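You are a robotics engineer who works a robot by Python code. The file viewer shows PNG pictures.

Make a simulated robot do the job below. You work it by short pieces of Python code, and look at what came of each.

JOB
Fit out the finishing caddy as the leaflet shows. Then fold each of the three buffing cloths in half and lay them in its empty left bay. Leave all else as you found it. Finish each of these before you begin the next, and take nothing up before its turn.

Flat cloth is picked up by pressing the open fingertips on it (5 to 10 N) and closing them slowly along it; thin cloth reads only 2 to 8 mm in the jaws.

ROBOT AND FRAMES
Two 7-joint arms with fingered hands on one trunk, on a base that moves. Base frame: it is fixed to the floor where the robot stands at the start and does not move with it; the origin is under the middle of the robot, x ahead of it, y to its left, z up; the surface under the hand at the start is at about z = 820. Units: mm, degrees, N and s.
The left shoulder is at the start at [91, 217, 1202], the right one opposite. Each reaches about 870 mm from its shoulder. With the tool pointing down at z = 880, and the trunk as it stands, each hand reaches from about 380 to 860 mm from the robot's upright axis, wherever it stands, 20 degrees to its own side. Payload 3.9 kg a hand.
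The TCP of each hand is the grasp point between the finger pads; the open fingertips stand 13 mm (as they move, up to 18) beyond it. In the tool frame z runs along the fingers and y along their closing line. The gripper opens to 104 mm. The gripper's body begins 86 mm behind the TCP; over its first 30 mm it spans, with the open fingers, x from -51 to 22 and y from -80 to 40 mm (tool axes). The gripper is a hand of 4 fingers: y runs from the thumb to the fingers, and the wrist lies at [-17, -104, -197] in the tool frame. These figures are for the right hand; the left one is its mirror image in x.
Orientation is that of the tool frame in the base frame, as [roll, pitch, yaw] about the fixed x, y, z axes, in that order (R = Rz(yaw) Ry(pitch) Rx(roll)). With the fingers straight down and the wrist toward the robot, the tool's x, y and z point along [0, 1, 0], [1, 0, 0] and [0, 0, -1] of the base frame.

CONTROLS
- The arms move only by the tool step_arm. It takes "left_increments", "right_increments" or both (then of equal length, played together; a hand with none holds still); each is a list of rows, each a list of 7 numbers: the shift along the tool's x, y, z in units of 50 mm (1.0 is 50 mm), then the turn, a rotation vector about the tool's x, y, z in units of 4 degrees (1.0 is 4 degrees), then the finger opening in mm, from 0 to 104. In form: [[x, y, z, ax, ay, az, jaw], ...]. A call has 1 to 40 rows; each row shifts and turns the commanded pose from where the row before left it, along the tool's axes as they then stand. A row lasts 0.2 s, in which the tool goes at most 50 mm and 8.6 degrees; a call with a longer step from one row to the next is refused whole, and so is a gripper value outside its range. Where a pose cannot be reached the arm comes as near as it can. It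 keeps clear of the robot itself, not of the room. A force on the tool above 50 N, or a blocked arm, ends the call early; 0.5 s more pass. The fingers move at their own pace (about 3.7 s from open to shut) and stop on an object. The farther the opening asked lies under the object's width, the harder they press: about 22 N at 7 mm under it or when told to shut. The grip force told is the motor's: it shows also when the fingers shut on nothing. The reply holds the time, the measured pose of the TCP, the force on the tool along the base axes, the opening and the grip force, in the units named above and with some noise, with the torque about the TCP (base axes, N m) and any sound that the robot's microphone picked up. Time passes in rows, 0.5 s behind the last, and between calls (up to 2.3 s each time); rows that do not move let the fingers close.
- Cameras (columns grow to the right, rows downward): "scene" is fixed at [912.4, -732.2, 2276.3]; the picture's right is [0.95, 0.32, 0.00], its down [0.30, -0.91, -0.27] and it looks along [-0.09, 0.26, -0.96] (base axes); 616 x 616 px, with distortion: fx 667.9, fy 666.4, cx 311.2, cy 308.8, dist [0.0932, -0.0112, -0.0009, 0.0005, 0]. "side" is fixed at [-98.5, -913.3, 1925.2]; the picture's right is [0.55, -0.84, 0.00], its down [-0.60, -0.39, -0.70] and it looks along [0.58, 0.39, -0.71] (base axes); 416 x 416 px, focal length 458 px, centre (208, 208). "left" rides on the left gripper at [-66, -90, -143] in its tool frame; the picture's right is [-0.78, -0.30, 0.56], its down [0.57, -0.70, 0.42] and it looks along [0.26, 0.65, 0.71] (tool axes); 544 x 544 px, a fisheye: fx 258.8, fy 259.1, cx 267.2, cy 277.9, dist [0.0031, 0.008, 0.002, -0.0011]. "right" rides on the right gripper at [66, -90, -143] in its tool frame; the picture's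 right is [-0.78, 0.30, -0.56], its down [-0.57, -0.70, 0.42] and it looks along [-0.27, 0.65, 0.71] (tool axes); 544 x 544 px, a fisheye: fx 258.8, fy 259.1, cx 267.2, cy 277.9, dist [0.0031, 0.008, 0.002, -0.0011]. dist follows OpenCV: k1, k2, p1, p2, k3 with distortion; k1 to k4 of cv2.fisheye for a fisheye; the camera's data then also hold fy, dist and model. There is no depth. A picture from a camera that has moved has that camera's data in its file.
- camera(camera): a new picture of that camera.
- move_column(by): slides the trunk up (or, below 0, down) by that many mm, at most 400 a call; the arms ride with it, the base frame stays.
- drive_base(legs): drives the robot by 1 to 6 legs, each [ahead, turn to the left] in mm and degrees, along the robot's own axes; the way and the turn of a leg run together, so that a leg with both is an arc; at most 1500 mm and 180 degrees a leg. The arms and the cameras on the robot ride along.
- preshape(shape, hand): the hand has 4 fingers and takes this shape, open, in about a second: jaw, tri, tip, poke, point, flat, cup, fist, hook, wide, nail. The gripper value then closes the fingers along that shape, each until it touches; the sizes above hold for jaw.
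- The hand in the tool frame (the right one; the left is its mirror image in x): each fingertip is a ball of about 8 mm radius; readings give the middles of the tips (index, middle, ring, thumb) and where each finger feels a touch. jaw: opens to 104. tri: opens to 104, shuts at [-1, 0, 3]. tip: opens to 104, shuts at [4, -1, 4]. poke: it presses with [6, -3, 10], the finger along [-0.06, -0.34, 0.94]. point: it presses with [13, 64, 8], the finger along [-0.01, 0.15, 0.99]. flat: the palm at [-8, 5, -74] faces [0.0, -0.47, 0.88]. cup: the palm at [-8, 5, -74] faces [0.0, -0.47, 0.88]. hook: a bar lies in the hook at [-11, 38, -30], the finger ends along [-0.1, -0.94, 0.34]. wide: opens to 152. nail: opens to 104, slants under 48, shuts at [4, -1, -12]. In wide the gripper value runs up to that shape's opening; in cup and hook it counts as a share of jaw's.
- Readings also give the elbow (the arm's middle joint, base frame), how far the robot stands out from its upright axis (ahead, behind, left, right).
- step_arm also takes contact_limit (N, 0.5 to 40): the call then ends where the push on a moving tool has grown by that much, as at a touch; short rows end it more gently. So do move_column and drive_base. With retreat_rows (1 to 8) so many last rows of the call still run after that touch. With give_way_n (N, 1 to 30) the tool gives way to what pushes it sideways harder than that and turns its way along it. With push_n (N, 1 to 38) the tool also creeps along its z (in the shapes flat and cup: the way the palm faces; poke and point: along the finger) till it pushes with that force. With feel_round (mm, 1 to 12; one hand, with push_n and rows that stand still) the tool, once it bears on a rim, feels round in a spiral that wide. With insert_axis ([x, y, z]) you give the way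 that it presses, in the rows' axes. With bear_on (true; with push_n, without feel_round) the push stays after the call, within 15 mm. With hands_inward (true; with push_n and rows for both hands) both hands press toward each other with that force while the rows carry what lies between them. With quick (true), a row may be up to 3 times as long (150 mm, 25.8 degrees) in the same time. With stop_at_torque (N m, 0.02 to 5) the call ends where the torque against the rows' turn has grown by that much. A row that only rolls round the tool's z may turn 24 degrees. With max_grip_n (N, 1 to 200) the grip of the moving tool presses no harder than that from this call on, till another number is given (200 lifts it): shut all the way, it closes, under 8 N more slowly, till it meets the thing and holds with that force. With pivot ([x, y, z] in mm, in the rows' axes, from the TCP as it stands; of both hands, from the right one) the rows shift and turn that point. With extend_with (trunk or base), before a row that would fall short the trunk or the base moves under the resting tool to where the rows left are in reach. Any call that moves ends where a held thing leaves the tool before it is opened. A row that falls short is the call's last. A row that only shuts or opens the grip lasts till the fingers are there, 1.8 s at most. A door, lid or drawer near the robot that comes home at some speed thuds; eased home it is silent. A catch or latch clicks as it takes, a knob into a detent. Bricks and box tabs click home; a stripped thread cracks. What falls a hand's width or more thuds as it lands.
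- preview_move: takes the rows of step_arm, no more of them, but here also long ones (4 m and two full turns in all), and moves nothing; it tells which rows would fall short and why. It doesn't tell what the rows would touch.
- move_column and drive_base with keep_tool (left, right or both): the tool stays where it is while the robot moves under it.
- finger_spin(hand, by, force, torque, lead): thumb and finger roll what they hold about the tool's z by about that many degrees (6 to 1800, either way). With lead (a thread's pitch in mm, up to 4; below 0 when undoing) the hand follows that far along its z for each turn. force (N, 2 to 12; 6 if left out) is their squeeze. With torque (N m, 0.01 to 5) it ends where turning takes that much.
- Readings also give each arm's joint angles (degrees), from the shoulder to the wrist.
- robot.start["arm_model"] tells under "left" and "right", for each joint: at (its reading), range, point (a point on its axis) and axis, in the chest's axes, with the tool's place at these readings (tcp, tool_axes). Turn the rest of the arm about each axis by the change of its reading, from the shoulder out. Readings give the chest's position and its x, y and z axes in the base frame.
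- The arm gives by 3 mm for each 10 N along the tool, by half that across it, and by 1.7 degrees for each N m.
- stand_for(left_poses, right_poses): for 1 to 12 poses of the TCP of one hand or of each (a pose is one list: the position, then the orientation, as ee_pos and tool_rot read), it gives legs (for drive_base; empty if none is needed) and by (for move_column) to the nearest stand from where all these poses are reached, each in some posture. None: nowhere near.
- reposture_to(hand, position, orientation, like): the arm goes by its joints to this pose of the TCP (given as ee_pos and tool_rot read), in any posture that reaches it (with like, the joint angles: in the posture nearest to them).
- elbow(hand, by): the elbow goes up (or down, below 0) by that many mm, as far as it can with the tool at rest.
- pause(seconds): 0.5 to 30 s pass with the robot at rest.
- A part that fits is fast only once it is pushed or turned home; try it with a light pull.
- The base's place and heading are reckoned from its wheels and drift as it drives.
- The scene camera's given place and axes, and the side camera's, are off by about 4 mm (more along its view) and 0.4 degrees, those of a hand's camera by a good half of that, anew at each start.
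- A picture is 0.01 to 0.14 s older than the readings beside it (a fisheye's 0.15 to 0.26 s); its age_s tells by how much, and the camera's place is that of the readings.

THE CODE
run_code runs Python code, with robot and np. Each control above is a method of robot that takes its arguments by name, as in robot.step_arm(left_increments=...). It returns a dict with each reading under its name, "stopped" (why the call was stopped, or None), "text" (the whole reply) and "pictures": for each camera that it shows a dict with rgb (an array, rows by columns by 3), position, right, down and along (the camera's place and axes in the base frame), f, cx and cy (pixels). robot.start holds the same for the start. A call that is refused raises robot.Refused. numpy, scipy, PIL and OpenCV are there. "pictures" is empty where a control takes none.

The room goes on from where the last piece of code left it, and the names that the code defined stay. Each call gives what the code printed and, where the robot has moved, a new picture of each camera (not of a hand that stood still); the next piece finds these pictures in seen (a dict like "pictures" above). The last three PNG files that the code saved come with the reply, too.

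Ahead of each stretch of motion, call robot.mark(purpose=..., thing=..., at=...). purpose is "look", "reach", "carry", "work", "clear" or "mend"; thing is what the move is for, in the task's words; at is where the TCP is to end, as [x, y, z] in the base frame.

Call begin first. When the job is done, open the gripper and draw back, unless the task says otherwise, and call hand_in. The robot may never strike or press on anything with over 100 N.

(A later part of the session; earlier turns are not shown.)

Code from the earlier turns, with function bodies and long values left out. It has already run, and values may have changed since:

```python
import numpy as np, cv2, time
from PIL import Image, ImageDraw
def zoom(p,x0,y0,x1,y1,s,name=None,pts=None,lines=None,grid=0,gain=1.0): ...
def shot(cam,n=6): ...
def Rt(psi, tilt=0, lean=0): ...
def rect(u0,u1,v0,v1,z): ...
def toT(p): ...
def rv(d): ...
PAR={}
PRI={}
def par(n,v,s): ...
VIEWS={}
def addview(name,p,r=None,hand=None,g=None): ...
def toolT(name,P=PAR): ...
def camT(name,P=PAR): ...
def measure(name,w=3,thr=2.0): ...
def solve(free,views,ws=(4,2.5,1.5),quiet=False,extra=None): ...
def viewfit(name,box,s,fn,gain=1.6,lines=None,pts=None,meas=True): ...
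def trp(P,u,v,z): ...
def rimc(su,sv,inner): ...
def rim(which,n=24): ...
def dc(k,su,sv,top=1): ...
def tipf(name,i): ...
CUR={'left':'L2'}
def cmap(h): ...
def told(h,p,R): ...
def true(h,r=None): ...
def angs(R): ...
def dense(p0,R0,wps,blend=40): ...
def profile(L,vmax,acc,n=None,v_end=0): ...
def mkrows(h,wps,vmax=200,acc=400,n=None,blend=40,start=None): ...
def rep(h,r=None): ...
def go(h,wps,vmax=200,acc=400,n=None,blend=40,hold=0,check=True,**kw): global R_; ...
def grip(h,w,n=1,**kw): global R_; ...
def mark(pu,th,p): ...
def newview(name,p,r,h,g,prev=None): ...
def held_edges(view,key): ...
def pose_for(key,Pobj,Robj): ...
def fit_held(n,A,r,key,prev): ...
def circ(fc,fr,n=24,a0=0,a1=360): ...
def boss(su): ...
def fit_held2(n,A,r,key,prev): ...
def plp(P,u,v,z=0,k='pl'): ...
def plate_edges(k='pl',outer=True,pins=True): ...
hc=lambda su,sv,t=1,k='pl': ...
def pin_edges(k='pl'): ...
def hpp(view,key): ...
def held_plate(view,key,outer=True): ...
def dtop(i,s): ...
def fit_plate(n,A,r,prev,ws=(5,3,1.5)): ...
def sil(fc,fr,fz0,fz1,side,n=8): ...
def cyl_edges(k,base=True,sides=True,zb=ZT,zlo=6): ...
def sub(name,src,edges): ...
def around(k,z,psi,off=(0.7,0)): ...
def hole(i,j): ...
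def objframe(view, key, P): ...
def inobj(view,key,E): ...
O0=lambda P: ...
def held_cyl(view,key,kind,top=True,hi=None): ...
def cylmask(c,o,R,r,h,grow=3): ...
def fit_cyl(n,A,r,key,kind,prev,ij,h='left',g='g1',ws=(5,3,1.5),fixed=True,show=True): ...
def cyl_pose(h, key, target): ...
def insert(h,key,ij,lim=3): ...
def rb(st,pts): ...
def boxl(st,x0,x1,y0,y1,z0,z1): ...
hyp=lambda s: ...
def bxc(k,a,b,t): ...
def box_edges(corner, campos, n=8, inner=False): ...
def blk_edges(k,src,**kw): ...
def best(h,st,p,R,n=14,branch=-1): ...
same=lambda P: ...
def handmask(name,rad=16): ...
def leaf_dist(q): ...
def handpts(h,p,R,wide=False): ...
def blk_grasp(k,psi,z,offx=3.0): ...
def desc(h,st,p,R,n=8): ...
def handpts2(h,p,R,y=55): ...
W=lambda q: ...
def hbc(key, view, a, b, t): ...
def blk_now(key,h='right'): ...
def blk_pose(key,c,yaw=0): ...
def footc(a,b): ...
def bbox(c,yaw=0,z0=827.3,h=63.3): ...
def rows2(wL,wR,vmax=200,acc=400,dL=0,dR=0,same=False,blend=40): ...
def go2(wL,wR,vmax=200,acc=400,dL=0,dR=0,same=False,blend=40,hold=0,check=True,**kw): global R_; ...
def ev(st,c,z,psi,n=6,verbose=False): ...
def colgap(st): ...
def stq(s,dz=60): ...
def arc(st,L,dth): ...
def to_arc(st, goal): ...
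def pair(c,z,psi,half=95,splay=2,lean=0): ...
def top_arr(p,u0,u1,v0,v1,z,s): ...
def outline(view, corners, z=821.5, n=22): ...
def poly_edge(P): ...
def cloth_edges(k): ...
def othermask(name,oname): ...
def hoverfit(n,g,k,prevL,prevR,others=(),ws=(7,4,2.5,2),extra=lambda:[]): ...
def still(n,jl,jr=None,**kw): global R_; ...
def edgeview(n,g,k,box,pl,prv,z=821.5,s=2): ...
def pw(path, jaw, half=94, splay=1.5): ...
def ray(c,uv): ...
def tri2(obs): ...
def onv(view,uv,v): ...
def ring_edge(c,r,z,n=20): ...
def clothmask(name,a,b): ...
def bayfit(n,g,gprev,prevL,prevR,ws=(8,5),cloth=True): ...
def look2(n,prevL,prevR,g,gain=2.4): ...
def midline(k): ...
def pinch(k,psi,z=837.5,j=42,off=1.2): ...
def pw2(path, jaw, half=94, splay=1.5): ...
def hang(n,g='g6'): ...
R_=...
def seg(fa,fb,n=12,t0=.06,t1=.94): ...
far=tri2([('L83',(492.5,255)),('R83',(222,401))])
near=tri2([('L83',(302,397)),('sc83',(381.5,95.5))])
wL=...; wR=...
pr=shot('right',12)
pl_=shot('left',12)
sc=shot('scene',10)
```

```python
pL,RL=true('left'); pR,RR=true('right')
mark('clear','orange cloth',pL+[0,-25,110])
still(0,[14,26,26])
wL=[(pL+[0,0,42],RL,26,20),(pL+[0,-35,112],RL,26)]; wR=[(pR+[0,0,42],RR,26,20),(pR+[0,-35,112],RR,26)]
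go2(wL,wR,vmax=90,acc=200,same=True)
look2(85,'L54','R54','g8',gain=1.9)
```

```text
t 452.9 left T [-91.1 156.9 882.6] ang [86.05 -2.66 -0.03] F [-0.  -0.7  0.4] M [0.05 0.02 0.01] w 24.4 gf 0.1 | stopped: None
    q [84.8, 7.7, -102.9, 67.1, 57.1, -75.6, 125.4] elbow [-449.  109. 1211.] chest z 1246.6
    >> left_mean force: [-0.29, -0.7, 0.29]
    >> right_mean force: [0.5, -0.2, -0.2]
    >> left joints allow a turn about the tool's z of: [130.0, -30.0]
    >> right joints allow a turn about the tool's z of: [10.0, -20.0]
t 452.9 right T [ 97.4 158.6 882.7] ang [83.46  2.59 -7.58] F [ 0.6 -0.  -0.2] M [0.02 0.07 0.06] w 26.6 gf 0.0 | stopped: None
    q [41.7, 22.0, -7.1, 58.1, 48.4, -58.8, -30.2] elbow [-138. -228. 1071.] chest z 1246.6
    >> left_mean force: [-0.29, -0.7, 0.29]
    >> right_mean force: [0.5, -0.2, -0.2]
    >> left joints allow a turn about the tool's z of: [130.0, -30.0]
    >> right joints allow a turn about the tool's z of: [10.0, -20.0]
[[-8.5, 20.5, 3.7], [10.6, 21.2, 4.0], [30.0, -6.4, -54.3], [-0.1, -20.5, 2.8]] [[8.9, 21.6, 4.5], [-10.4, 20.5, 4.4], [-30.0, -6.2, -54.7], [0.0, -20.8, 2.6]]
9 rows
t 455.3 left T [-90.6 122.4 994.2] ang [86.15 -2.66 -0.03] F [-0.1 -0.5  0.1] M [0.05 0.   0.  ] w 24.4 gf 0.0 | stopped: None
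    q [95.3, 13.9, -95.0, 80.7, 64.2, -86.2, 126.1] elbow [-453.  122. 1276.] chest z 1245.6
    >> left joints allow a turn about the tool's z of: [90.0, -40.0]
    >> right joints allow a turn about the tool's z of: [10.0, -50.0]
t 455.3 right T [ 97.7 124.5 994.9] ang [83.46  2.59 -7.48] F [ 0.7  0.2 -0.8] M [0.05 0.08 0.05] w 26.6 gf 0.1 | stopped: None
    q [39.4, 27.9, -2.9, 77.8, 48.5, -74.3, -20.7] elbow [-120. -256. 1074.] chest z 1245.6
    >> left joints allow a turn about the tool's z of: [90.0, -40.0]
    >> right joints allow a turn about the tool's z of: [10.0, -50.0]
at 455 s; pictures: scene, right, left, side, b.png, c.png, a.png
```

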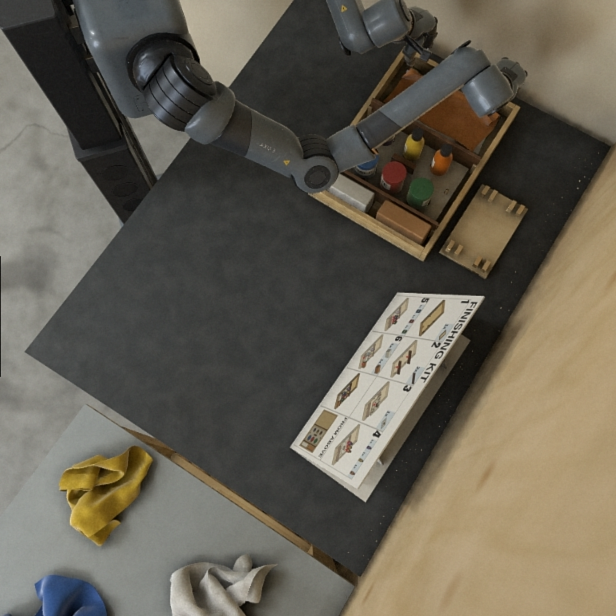

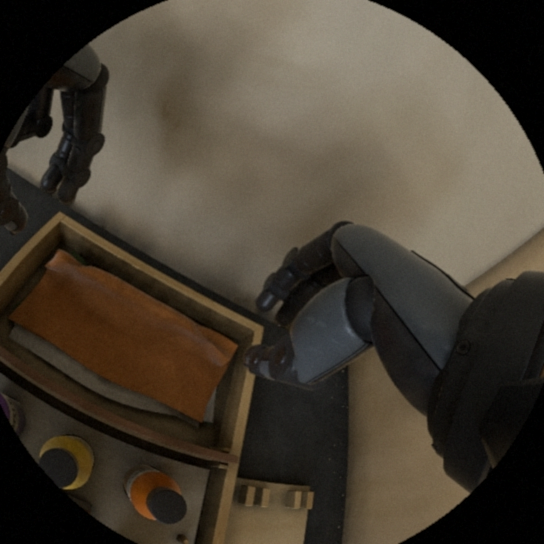

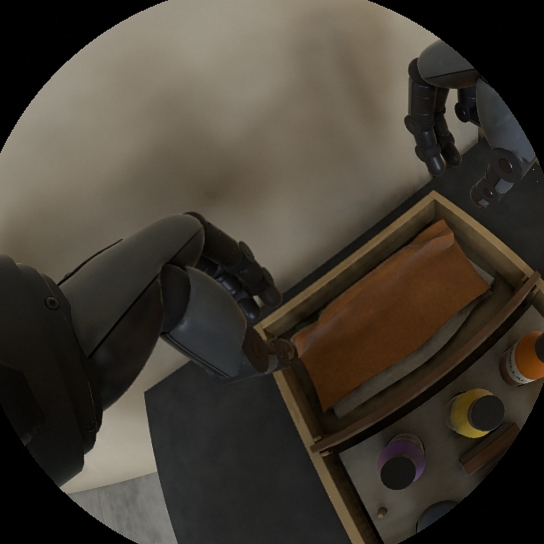

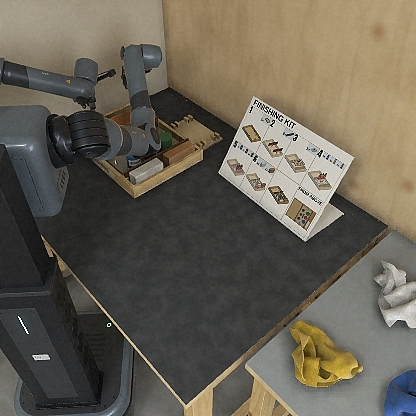

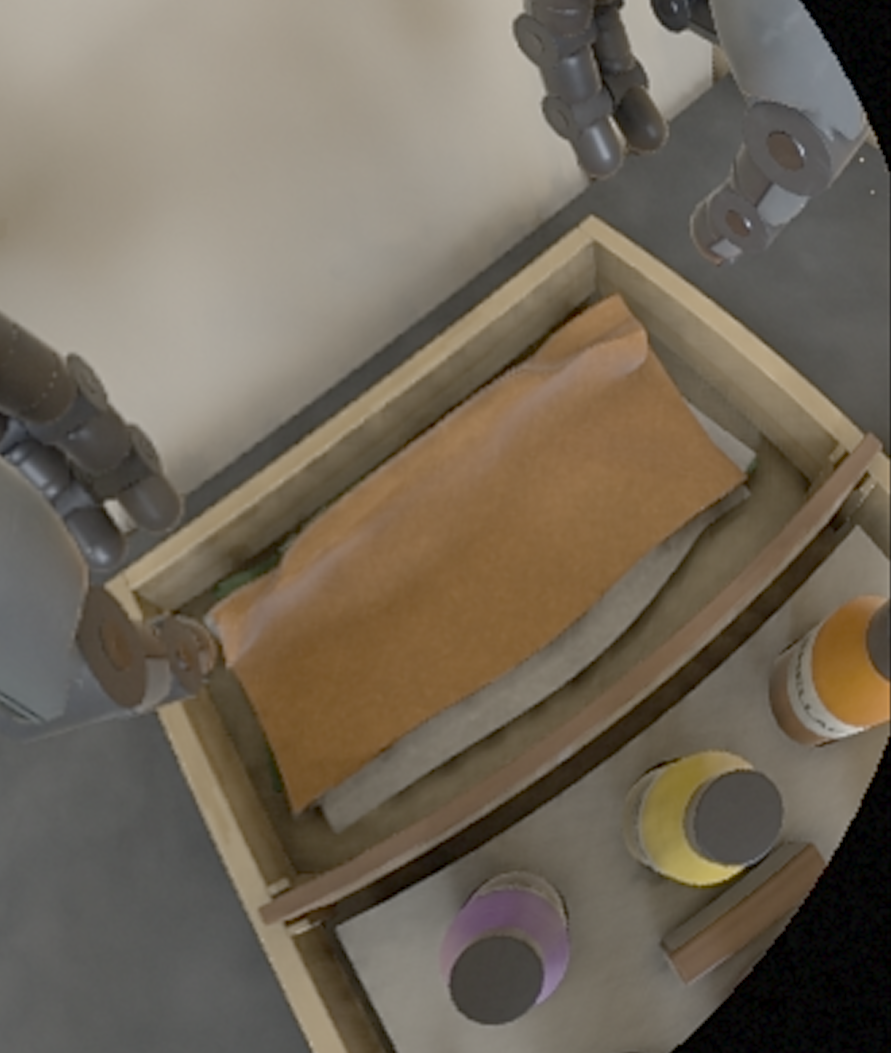

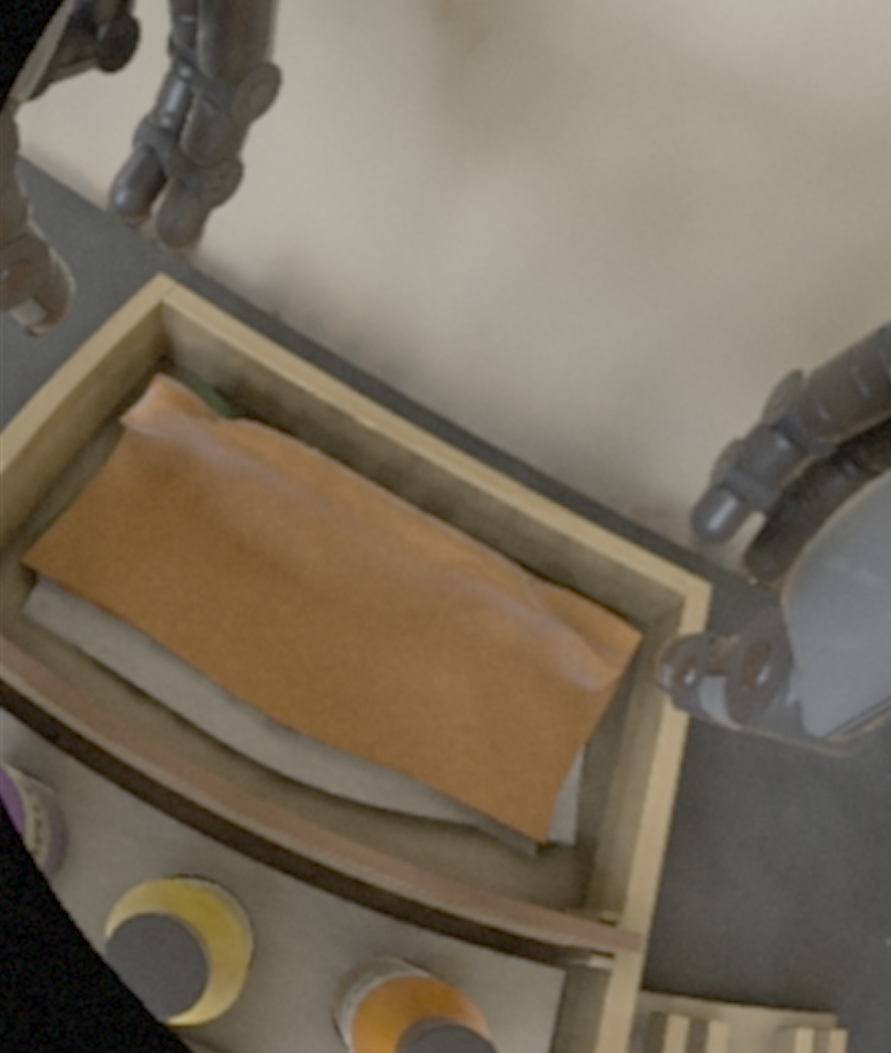

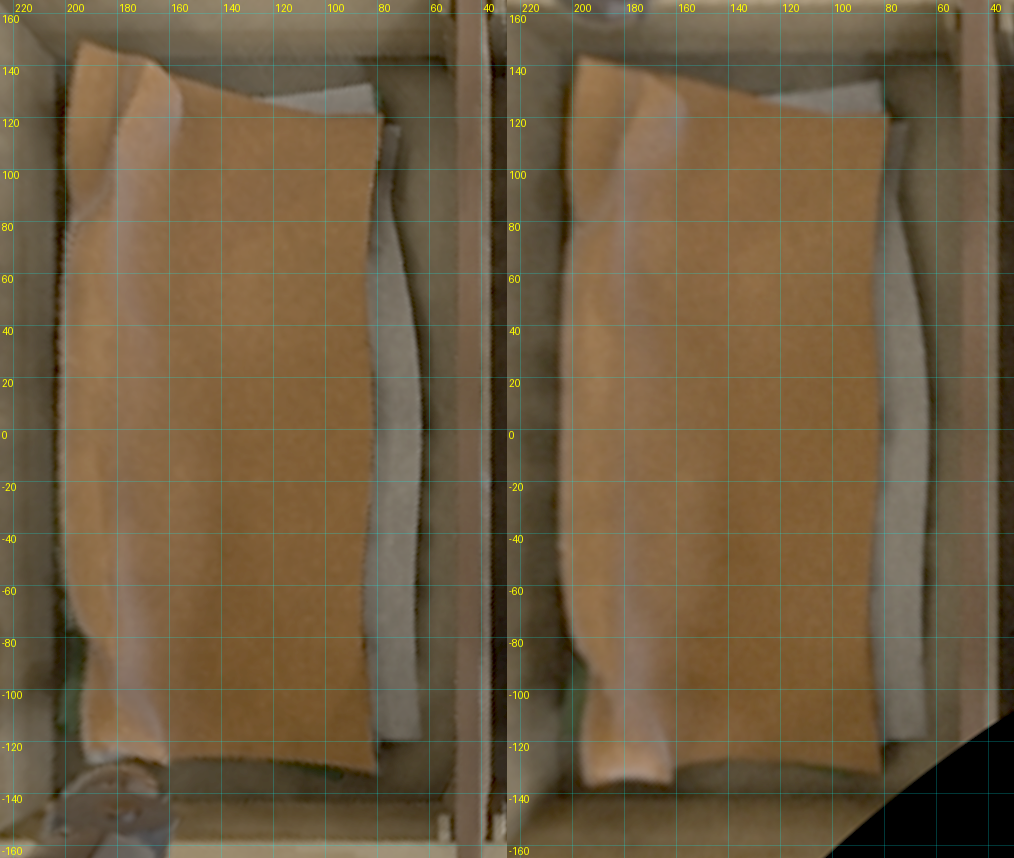

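```python
pr=shot('right',12); pl_=shot('left',12)
newview('L85',pl_,R_,'left','g8','L54'); newview('R85',pr,R_,'right','g8','R54')
def side_by_side(items,name):
    ims=[]
    for v_,box,s,gn in items:
        zoom(camT(v_),*box,s,name,gain=gn,grid=10); ims.append(Image.open(name).copy())
    im=Image.new('RGB',(sum(i.width for i in ims),max(i.height for i in ims))); x=0
    for i in ims: im.paste(i,(x,0)); x+=i.width
    im.save(name)
side_by_side([('L85',(390,200,500,310),6.5,2.4),('R85',(160,320,270,430),6.5,2.8)],'a.png')
side_by_side([('L85',(270,310,380,420),6.5,2.4),('R85',(0,230,110,340),6.5,2.8)],'b.png')
```

```text
at 455 s; pictures: a.png, b.png
```

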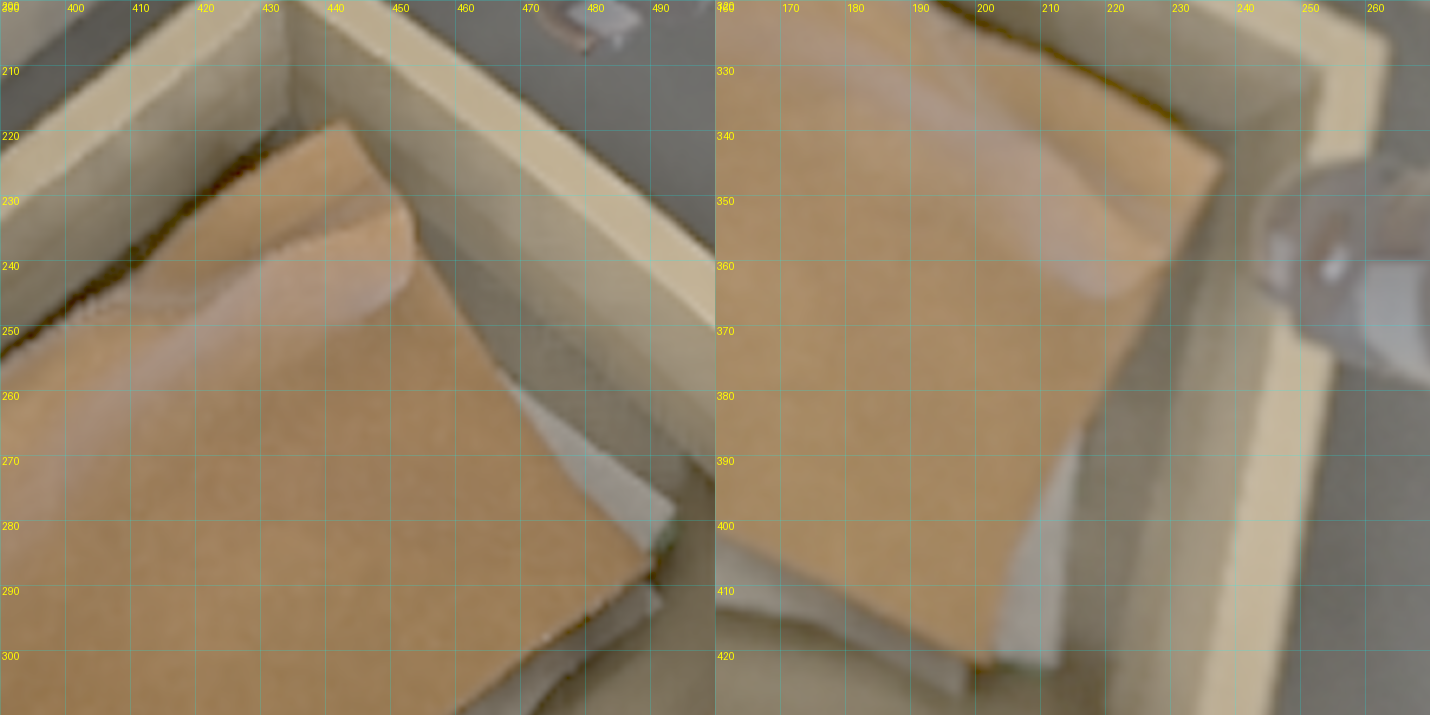

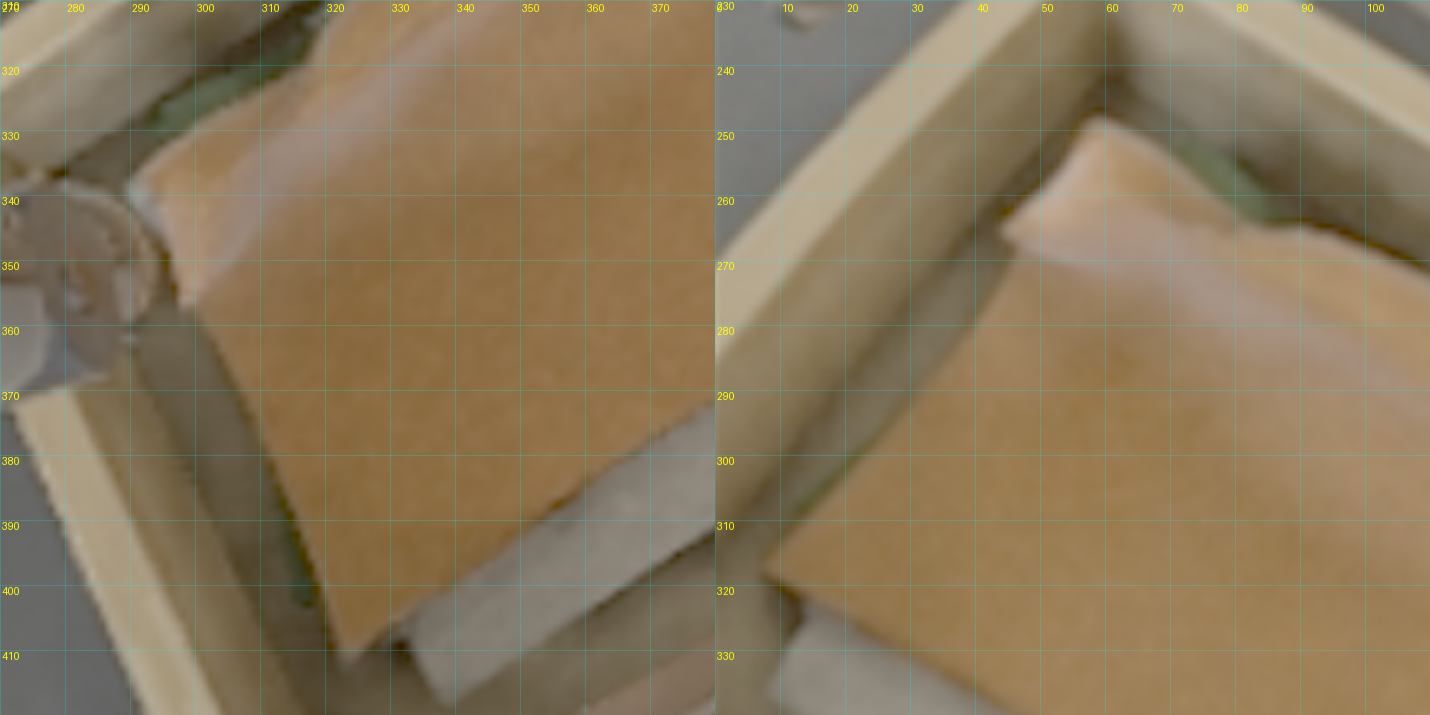

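```python
for nm,a_,b_ in [('far crease corner',(443,218.5),(238,345.5)),('far ridge valley',(450,229.5),(230,358)),('far ridge top',(453.5,240),(222,365)),('far free corner',(490.3,286.5),(202.7,422.3)),
                 ('near crease corner',(290,338.5),(58,248)),('near ridge top',(297.5,357),(43.5,265.5)),('near free corner',(323,411),(7.3,318)),
                 ('white near corner',(339,418.5),(8,336.5)),('white far corner',(492,292.5),(198,427)),('white far lower corner',(494,278.5),(213,422.5)),('rim far inner corner',(434,206.5),(253.5,330.5))]:
    print(nm,tri2([('L85',a_),('R85',b_)]))
```

```text
far crease corner (array([130.2, 176.6, 862.4]), [0.6, 0.6])
far ridge valley (array([126.1, 159.6, 857.7]), [0.4, 0.4])
far ridge top (array([119.2, 147.3, 855.3]), [0.0, 0.0])
far free corner (array([125.2,  79.9, 821.8]), [0.2, 0.2])
near crease corner (array([-115.2,  169.9,  871. ]), [0.7, 0.7])
near ridge top (array([-120.8,  148.5,  858.8]), [0.3, 0.3])
near free corner (array([-131.1,   80.6,  831.4]), [0.2, 0.2])
white near corner (array([-118.5,   63.6,  829.2]), [0.4, 0.4])
white far corner (array([121. ,  72.7, 821.6]), [0.0, 0.0])
white far lower corner (array([139.5,  84.6, 817.7]), [0.3, 0.3])
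rim far inner corner (array([152.9, 216.1, 842.9]), [5.3, 5.3])
at 455 s; pictures: none, as the robot has not moved
```

```python
for x,pv in (('L85','L82'),('R85','R82')):
    PRI['E'+x]=(PAR['E'+pv].copy(),np.array([3,3,3,.4,.4,.4])); PAR['E'+x]=PAR['E'+pv].copy()
    VIEWS[x]['edges']=rim('Fo Fi Bo Bi Lo Li')
othermask('L85','R85'); othermask('R85','L85')
solve(['EL85','ER85'],['L85','R85'],ws=(5,3,2.5,2)); CUR['left']='L85'; CUR['right']='R85'
for h in ('left','right'): print(h,true(h)[0].round(1),angs(true(h)[1]).round(2))
im=Image.new('RGB',(1400,700)); im.paste(viewfit('L85',(194,170,544,520),2,None,gain=2),(0,0)); im.paste(viewfit('R85',(0,170,350,520),2,None,gain=2),(700,0)); im.save('a.png')
PTS=[('far crease corner',(443,218.5),(238,345.5)),('far ridge valley',(450,229.5),(230,358)),('far ridge top',(453.5,240),(222,365)),('far free corner',(490.3,286.5),(202.7,422.3)),
                 ('near crease corner',(290,338.5),(58,248)),('near ridge top',(297.5,357),(43.5,265.5)),('near free corner',(323,411),(7.3,318)),
                 ('white near corner',(339,418.5),(8,336.5)),('white far corner',(492,292.5),(198,427)),('white far lower corner',(494,278.5),(213,422.5))]
for nm,a_,b_ in PTS: print(nm,tri2([('L85',a_),('R85',b_)]))
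```

```text
EL85 [ 1.55 -0.66  2.5  -0.21  0.21  0.36] +- [0.7 0.8 0.6 0.2 0.2 0.1]
ER85 [-1.74 -0.93 -5.03 -0.16  0.51 -0.12] +- [0.9 1.  0.8 0.3 0.2 0.2]
rms 0.32
left [-90.7 120.6 995.4] [86.16 -2.8  -0.08]
right [ 95.5 122.  994. ] [83.57  2.49 -7.38]
far crease corner (array([126.1, 171.1, 869.9]), [0.2, 0.2])
far ridge valley (array([121.9, 154.3, 865.7]), [0.8, 0.8])
far ridge top (array([115.3, 142.5, 863. ]), [0.3, 0.3])
far free corner (array([121.1,  76.7, 830.3]), [0.1, 0.1])
near crease corner (array([-115.3,  166.7,  874.1]), [0.5, 0.5])
near ridge top (array([-120.7,  145.1,  862.5]), [0.5, 0.5])
near free corner (array([-130.5,   77.9,  836. ]), [0.4, 0.4])
white near corner (array([-118.1,   61.1,  833.5]), [0.2, 0.2])
white far corner (array([117.2,  69.7, 830. ]), [0.1, 0.1])
white far lower corner (array([134.8,  81.2, 827. ]), [0.1, 0.1])
at 455 s; pictures: a.png
```

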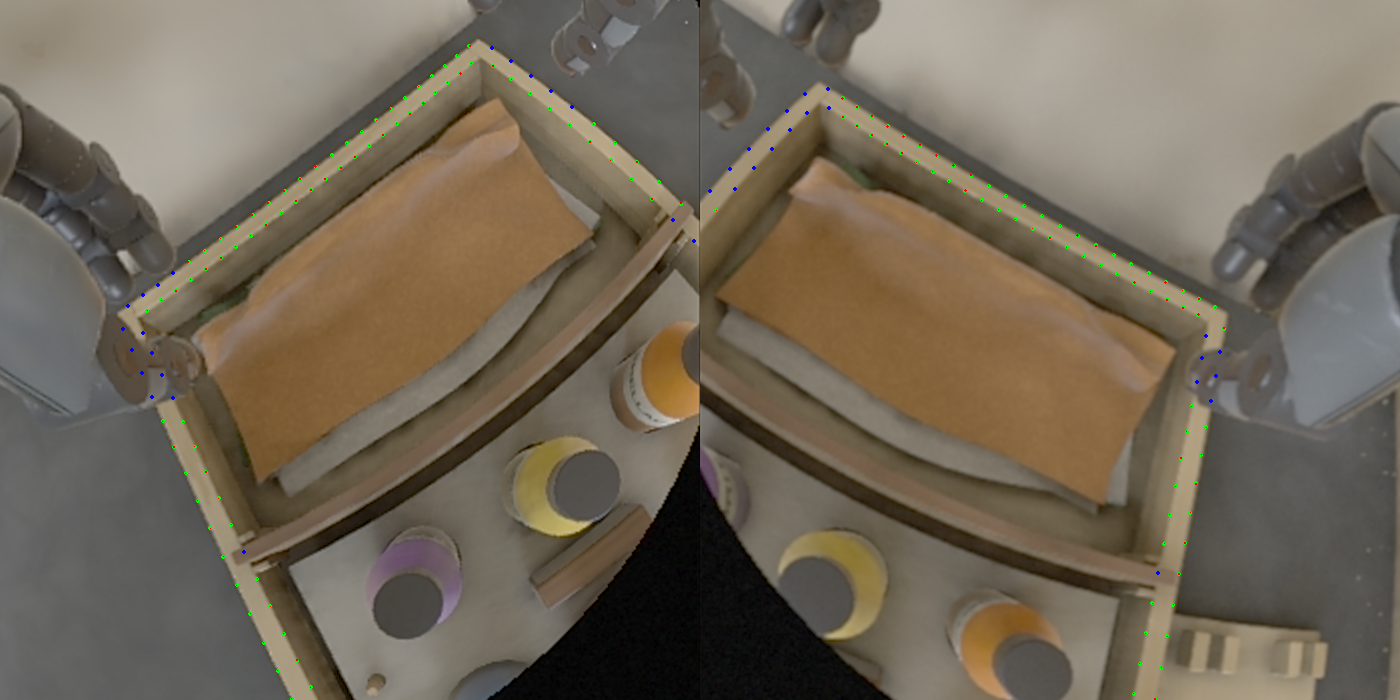

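```python
RLp=Rt(87,-2,0); RRp=Rt(84,2,-4)
def tipat(u,v,z,R,y=36,zt=4):   # TCP for which the middle between the two finger tips stands at (u,v,z)
    return np.array([u,v,z],float)-R@[0,y,zt]
pth=[(156,902,12),(159,880,6),(182,857,3),(183,851.5,0)]
wL=[(tipat(-105,v,z,RLp),RLp,56,bl) for v,z,bl in pth]; wR=[(tipat(108,v+1,z-1,RRp),RRp,56,bl) for v,z,bl in pth]
print([w[0].round(1) for w in wL],[w[0].round(1) for w in wR])
mark('work','orange cloth',wL[-1][0])
go2(wL[:1],wR[:1],vmax=90,acc=200,same=True)
go2(wL[1:],wR[1:],vmax=30,acc=120,same=True,hold=2,contact_limit=5)
print(R_['left_fingertips'],R_['right_fingertips'])
look2(86,'L85','R85','g8',gain=2.1)
```

```text
[array([-107. ,  120.1,  906. ]), array([-107. ,  123.1,  884. ]), array([-107. ,  146.1,  861. ]), array([-107. ,  147.1,  855.5])] [array([104.3, 121. , 902.5]), array([104.3, 124. , 880.5]), array([104.3, 147. , 857.5]), array([104.3, 148. , 852. ])]
8 rows
t 457.4 left T [-107.3  119.5  905.7] ang [87.06 -2.   -0.18] F [-0.2 -0.9  0.5] M [0.07 0.02 0.  ] w 55.1 gf 0.1 | stopped: None
    q [88.0, 10.1, -101.6, 77.3, 58.9, -81.6, 130.9] elbow [-450.  116. 1231.] chest z 1246.6
    >> left joints allow a turn about the tool's z of: [160.0, -40.0]
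    >> right joints allow a turn about the tool's z of: [20.0, -30.0]
t 457.4 right T [104.4 120.4 902. ] ang [83.77  1.89 -3.88] F [ 0.7  0.3 -0.4] M [-0.    0.09  0.06] w 54.4 gf 0.1 | stopped: None
    q [38.8, 25.7, -6.4, 65.7, 48.0, -66.0, -27.7] elbow [-130. -251. 1067.] chest z 1246.6
    >> left joints allow a turn about the tool's z of: [160.0, -40.0]
    >> right joints allow a turn about the tool's z of: [20.0, -30.0]
13 rows
t 460.4 left T [-108.2  146.4  856. ] ang [86.96 -1.9   0.22] F [-0.3 -1.7  0.8] M [ 0.17 -0.01  0.02] w 54.8 gf 0.0 | stopped: None
    q [82.5, 7.5, -104.7, 68.5, 56.0, -75.7, 128.3] elbow [-452.  110. 1199.] chest z 1246.7
    >> left_mean force: [-0.62, -1.5, 0.81]
    >> left_touch: [-, [12.6, 58.1, -12.2], -, -]
    >> right_mean force: [0.48, 0.02, -0.14]
    >> left joints allow a turn about the tool's z of: [140.0, -30.0]
    >> right joints allow a turn about the tool's z of: [20.0, -10.0]
t 460.4 right T [104.3 147.9 852.7] ang [83.77  1.89 -3.98] F [ 0.5  0.1 -0.1] M [0.01 0.07 0.04] w 54.4 gf 0.1 | stopped: None
    q [44.9, 21.9, -9.0, 49.3, 49.5, -57.1, -33.7] elbow [-135. -216. 1083.] chest z 1246.7
    >> left_mean force: [-0.62, -1.5, 0.81]
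    >> left_touch: [-, [12.6, 58.1, -12.2], -, -]
    >> right_mean force: [0.48, 0.02, -0.14]
    >> left joints allow a turn about the tool's z of: [140.0, -30.0]
    >> right joints allow a turn about the tool's z of: [20.0, -10.0]
[[-9.0, 34.8, 4.4], [10.7, 36.3, 4.8], [30.0, -6.4, -54.3], [-0.1, -37.3, 2.6]] [[10.4, 35.6, 3.8], [-11.2, 35.9, 4.4], [-30.0, -6.2, -54.7], [-0.3, -37.1, 3.9]]
at 460 s; pictures: scene, right, left, side, b.png, c.png, a.png
```

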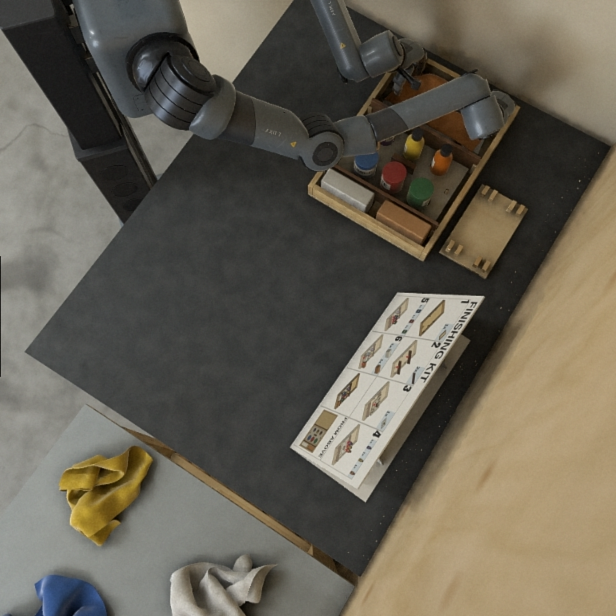

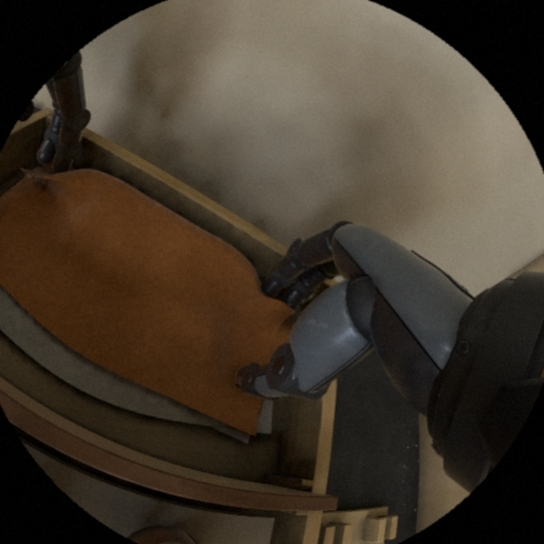

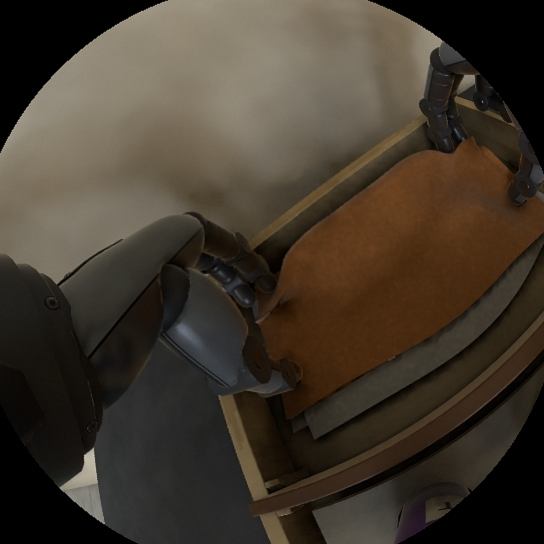

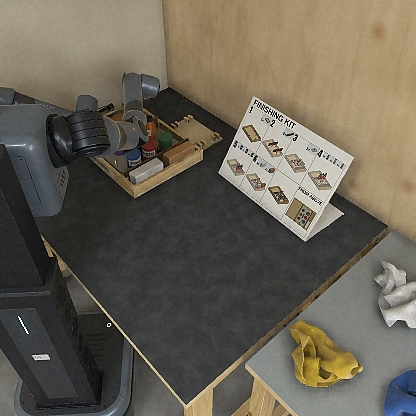

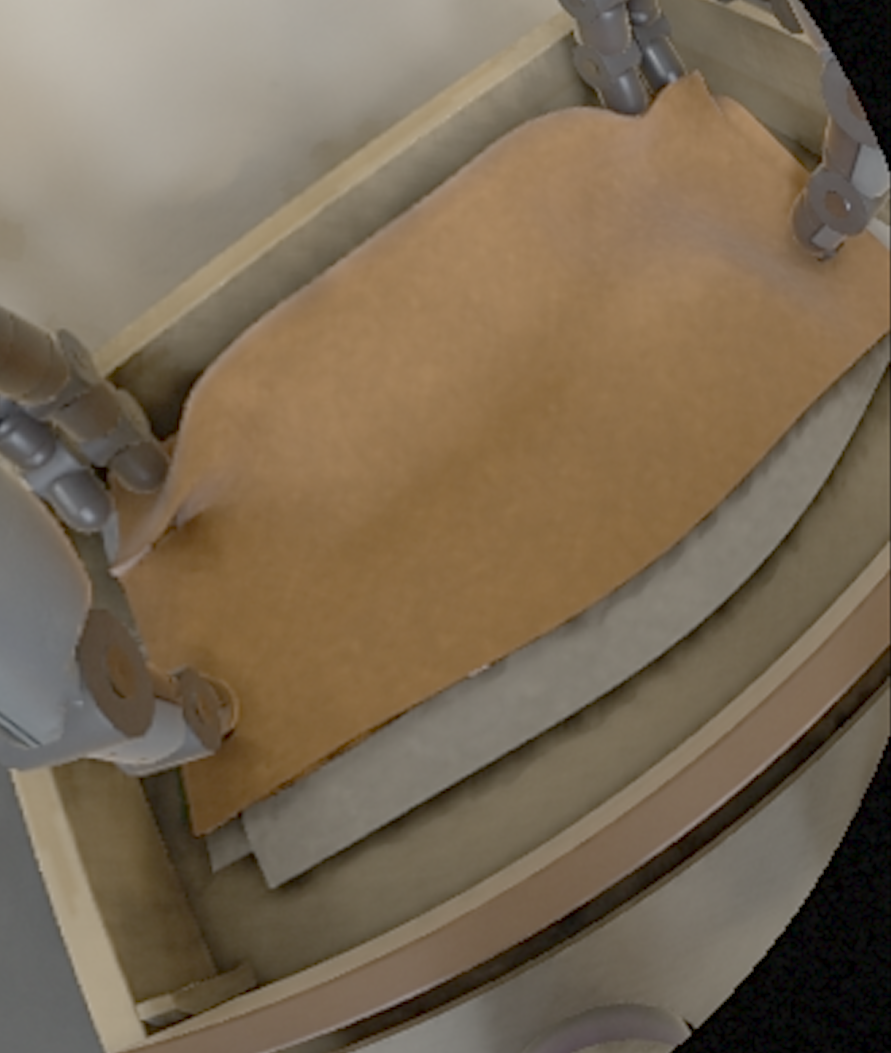

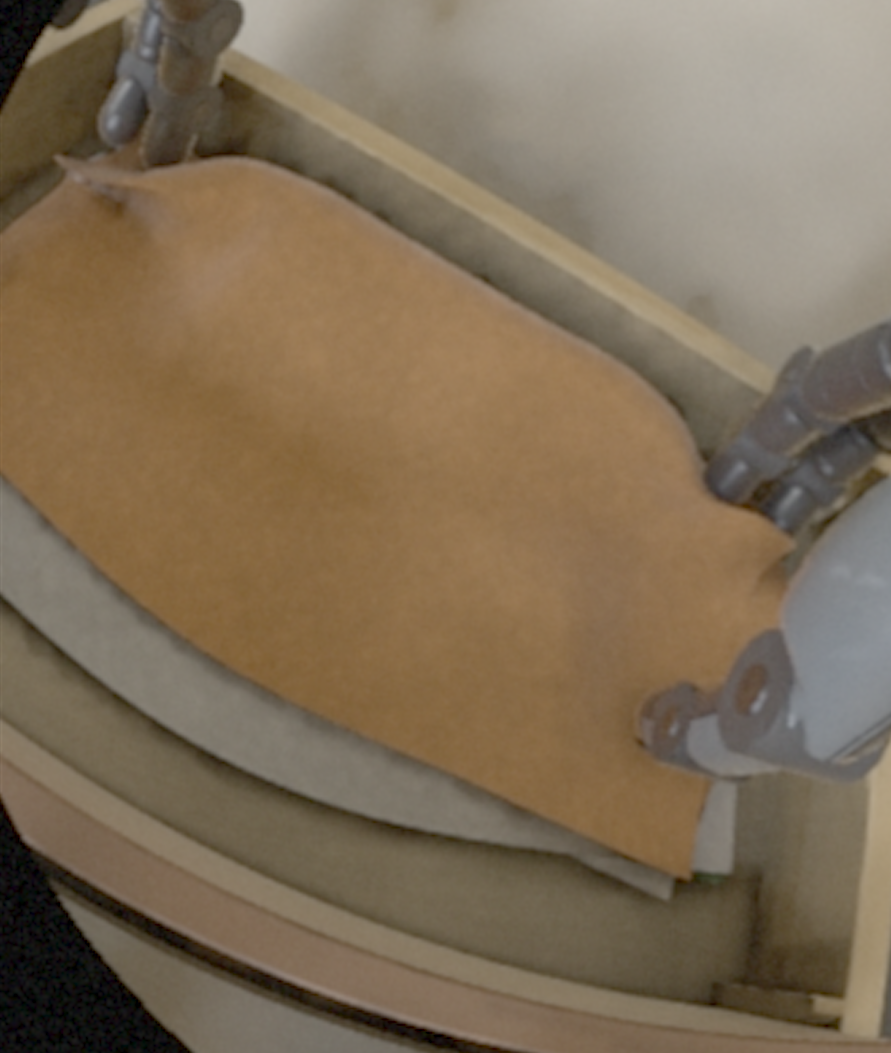

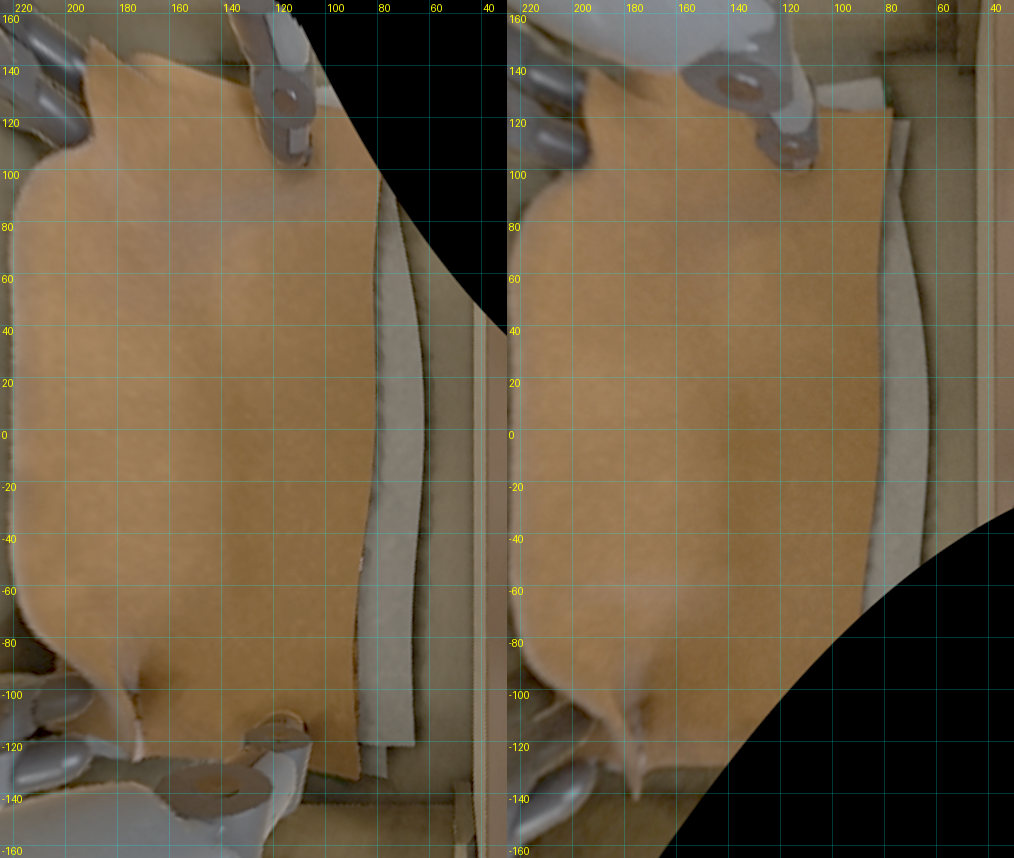

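```python
pL,RL=true('left'); pR,RR=true('right')
mark('clear','orange cloth',np.array([-95,122,995]))
wL=[(pL+[0,0,45],RL,56,20),(np.array([-95,122,995.]),RL,56)]; wR=[(pR+[0,0,48],RR,56,20),(np.array([96,122,995.]),RR,56)]
go2(wL,wR,vmax=90,acc=200,same=True)
def refit(n,pl,prv):
    a,b='L%d'%n,'R%d'%n
    pr=shot('right',10); pl_=shot('left',10)
    newview(a,pl_,R_,'left','g8',pl); newview(b,pr,R_,'right','g8',prv)
    for x,pv in ((a,pl),(b,prv)):
        PRI['E'+x]=(PAR['E'+pv].copy(),np.array([3,3,3,.4,.4,.4])); VIEWS[x]['edges']=rim('Fo Fi Bo Bi Lo Li')
    othermask(a,b); othermask(b,a)
    solve(['E'+a,'E'+b],[a,b],ws=(5,3,2.5,2)); CUR['left']=a; CUR['right']=b
    side_by_side([(a,(380,195,500,315),6,2.4),(b,(150,310,270,430),6,2.8)],'a.png')
    side_by_side([(a,(270,300,390,420),6,2.4),(b,(0,225,120,345),6,2.8)],'b.png')
    side_by_side([(a,(250,180,520,450),2.7,2.2),(b,(0,190,270,460),2.7,2.6)],'c.png')
refit(87,'L85','R85')
```

```text
11 rows
t 463.1 left T [-94.3 122.7 994.7] ang [86.96 -1.9   0.32] F [-0.3 -0.9  0.2] M [ 0.09 -0.01  0.  ] w 55.1 gf 0.0 | stopped: None
    q [95.1, 13.9, -94.6, 80.2, 64.9, -87.2, 125.6] elbow [-453.  123. 1275.] chest z 1245.1
    >> left joints allow a turn about the tool's z of: [90.0, -40.0]
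    >> right joints allow a turn about the tool's z of: [10.0, -40.0]
t 463.1 right T [ 96.1 122.1 994.9] ang [83.77  1.89 -3.98] F [ 1.  -0.  -0.6] M [0.07 0.13 0.08] w 54.4 gf 0.0 | stopped: None
    q [41.9, 28.4, -4.6, 75.4, 47.6, -76.7, -20.1] elbow [-115. -249. 1083.] chest z 1245.1
    >> left joints allow a turn about the tool's z of: [90.0, -40.0]
    >> right joints allow a turn about the tool's z of: [10.0, -40.0]
EL87 [ 1.26 -0.57  2.1  -0.19  0.16  0.37] +- [0.7 0.8 0.6 0.2 0.2 0.1]
ER87 [-1.54 -1.02 -5.72 -0.19  0.42 -0.13] +- [0.9 1.  0.6 0.3 0.2 0.2]
rms 0.31
at 463 s; pictures: scene, right, left, side, a.png, b.png, c.png
```

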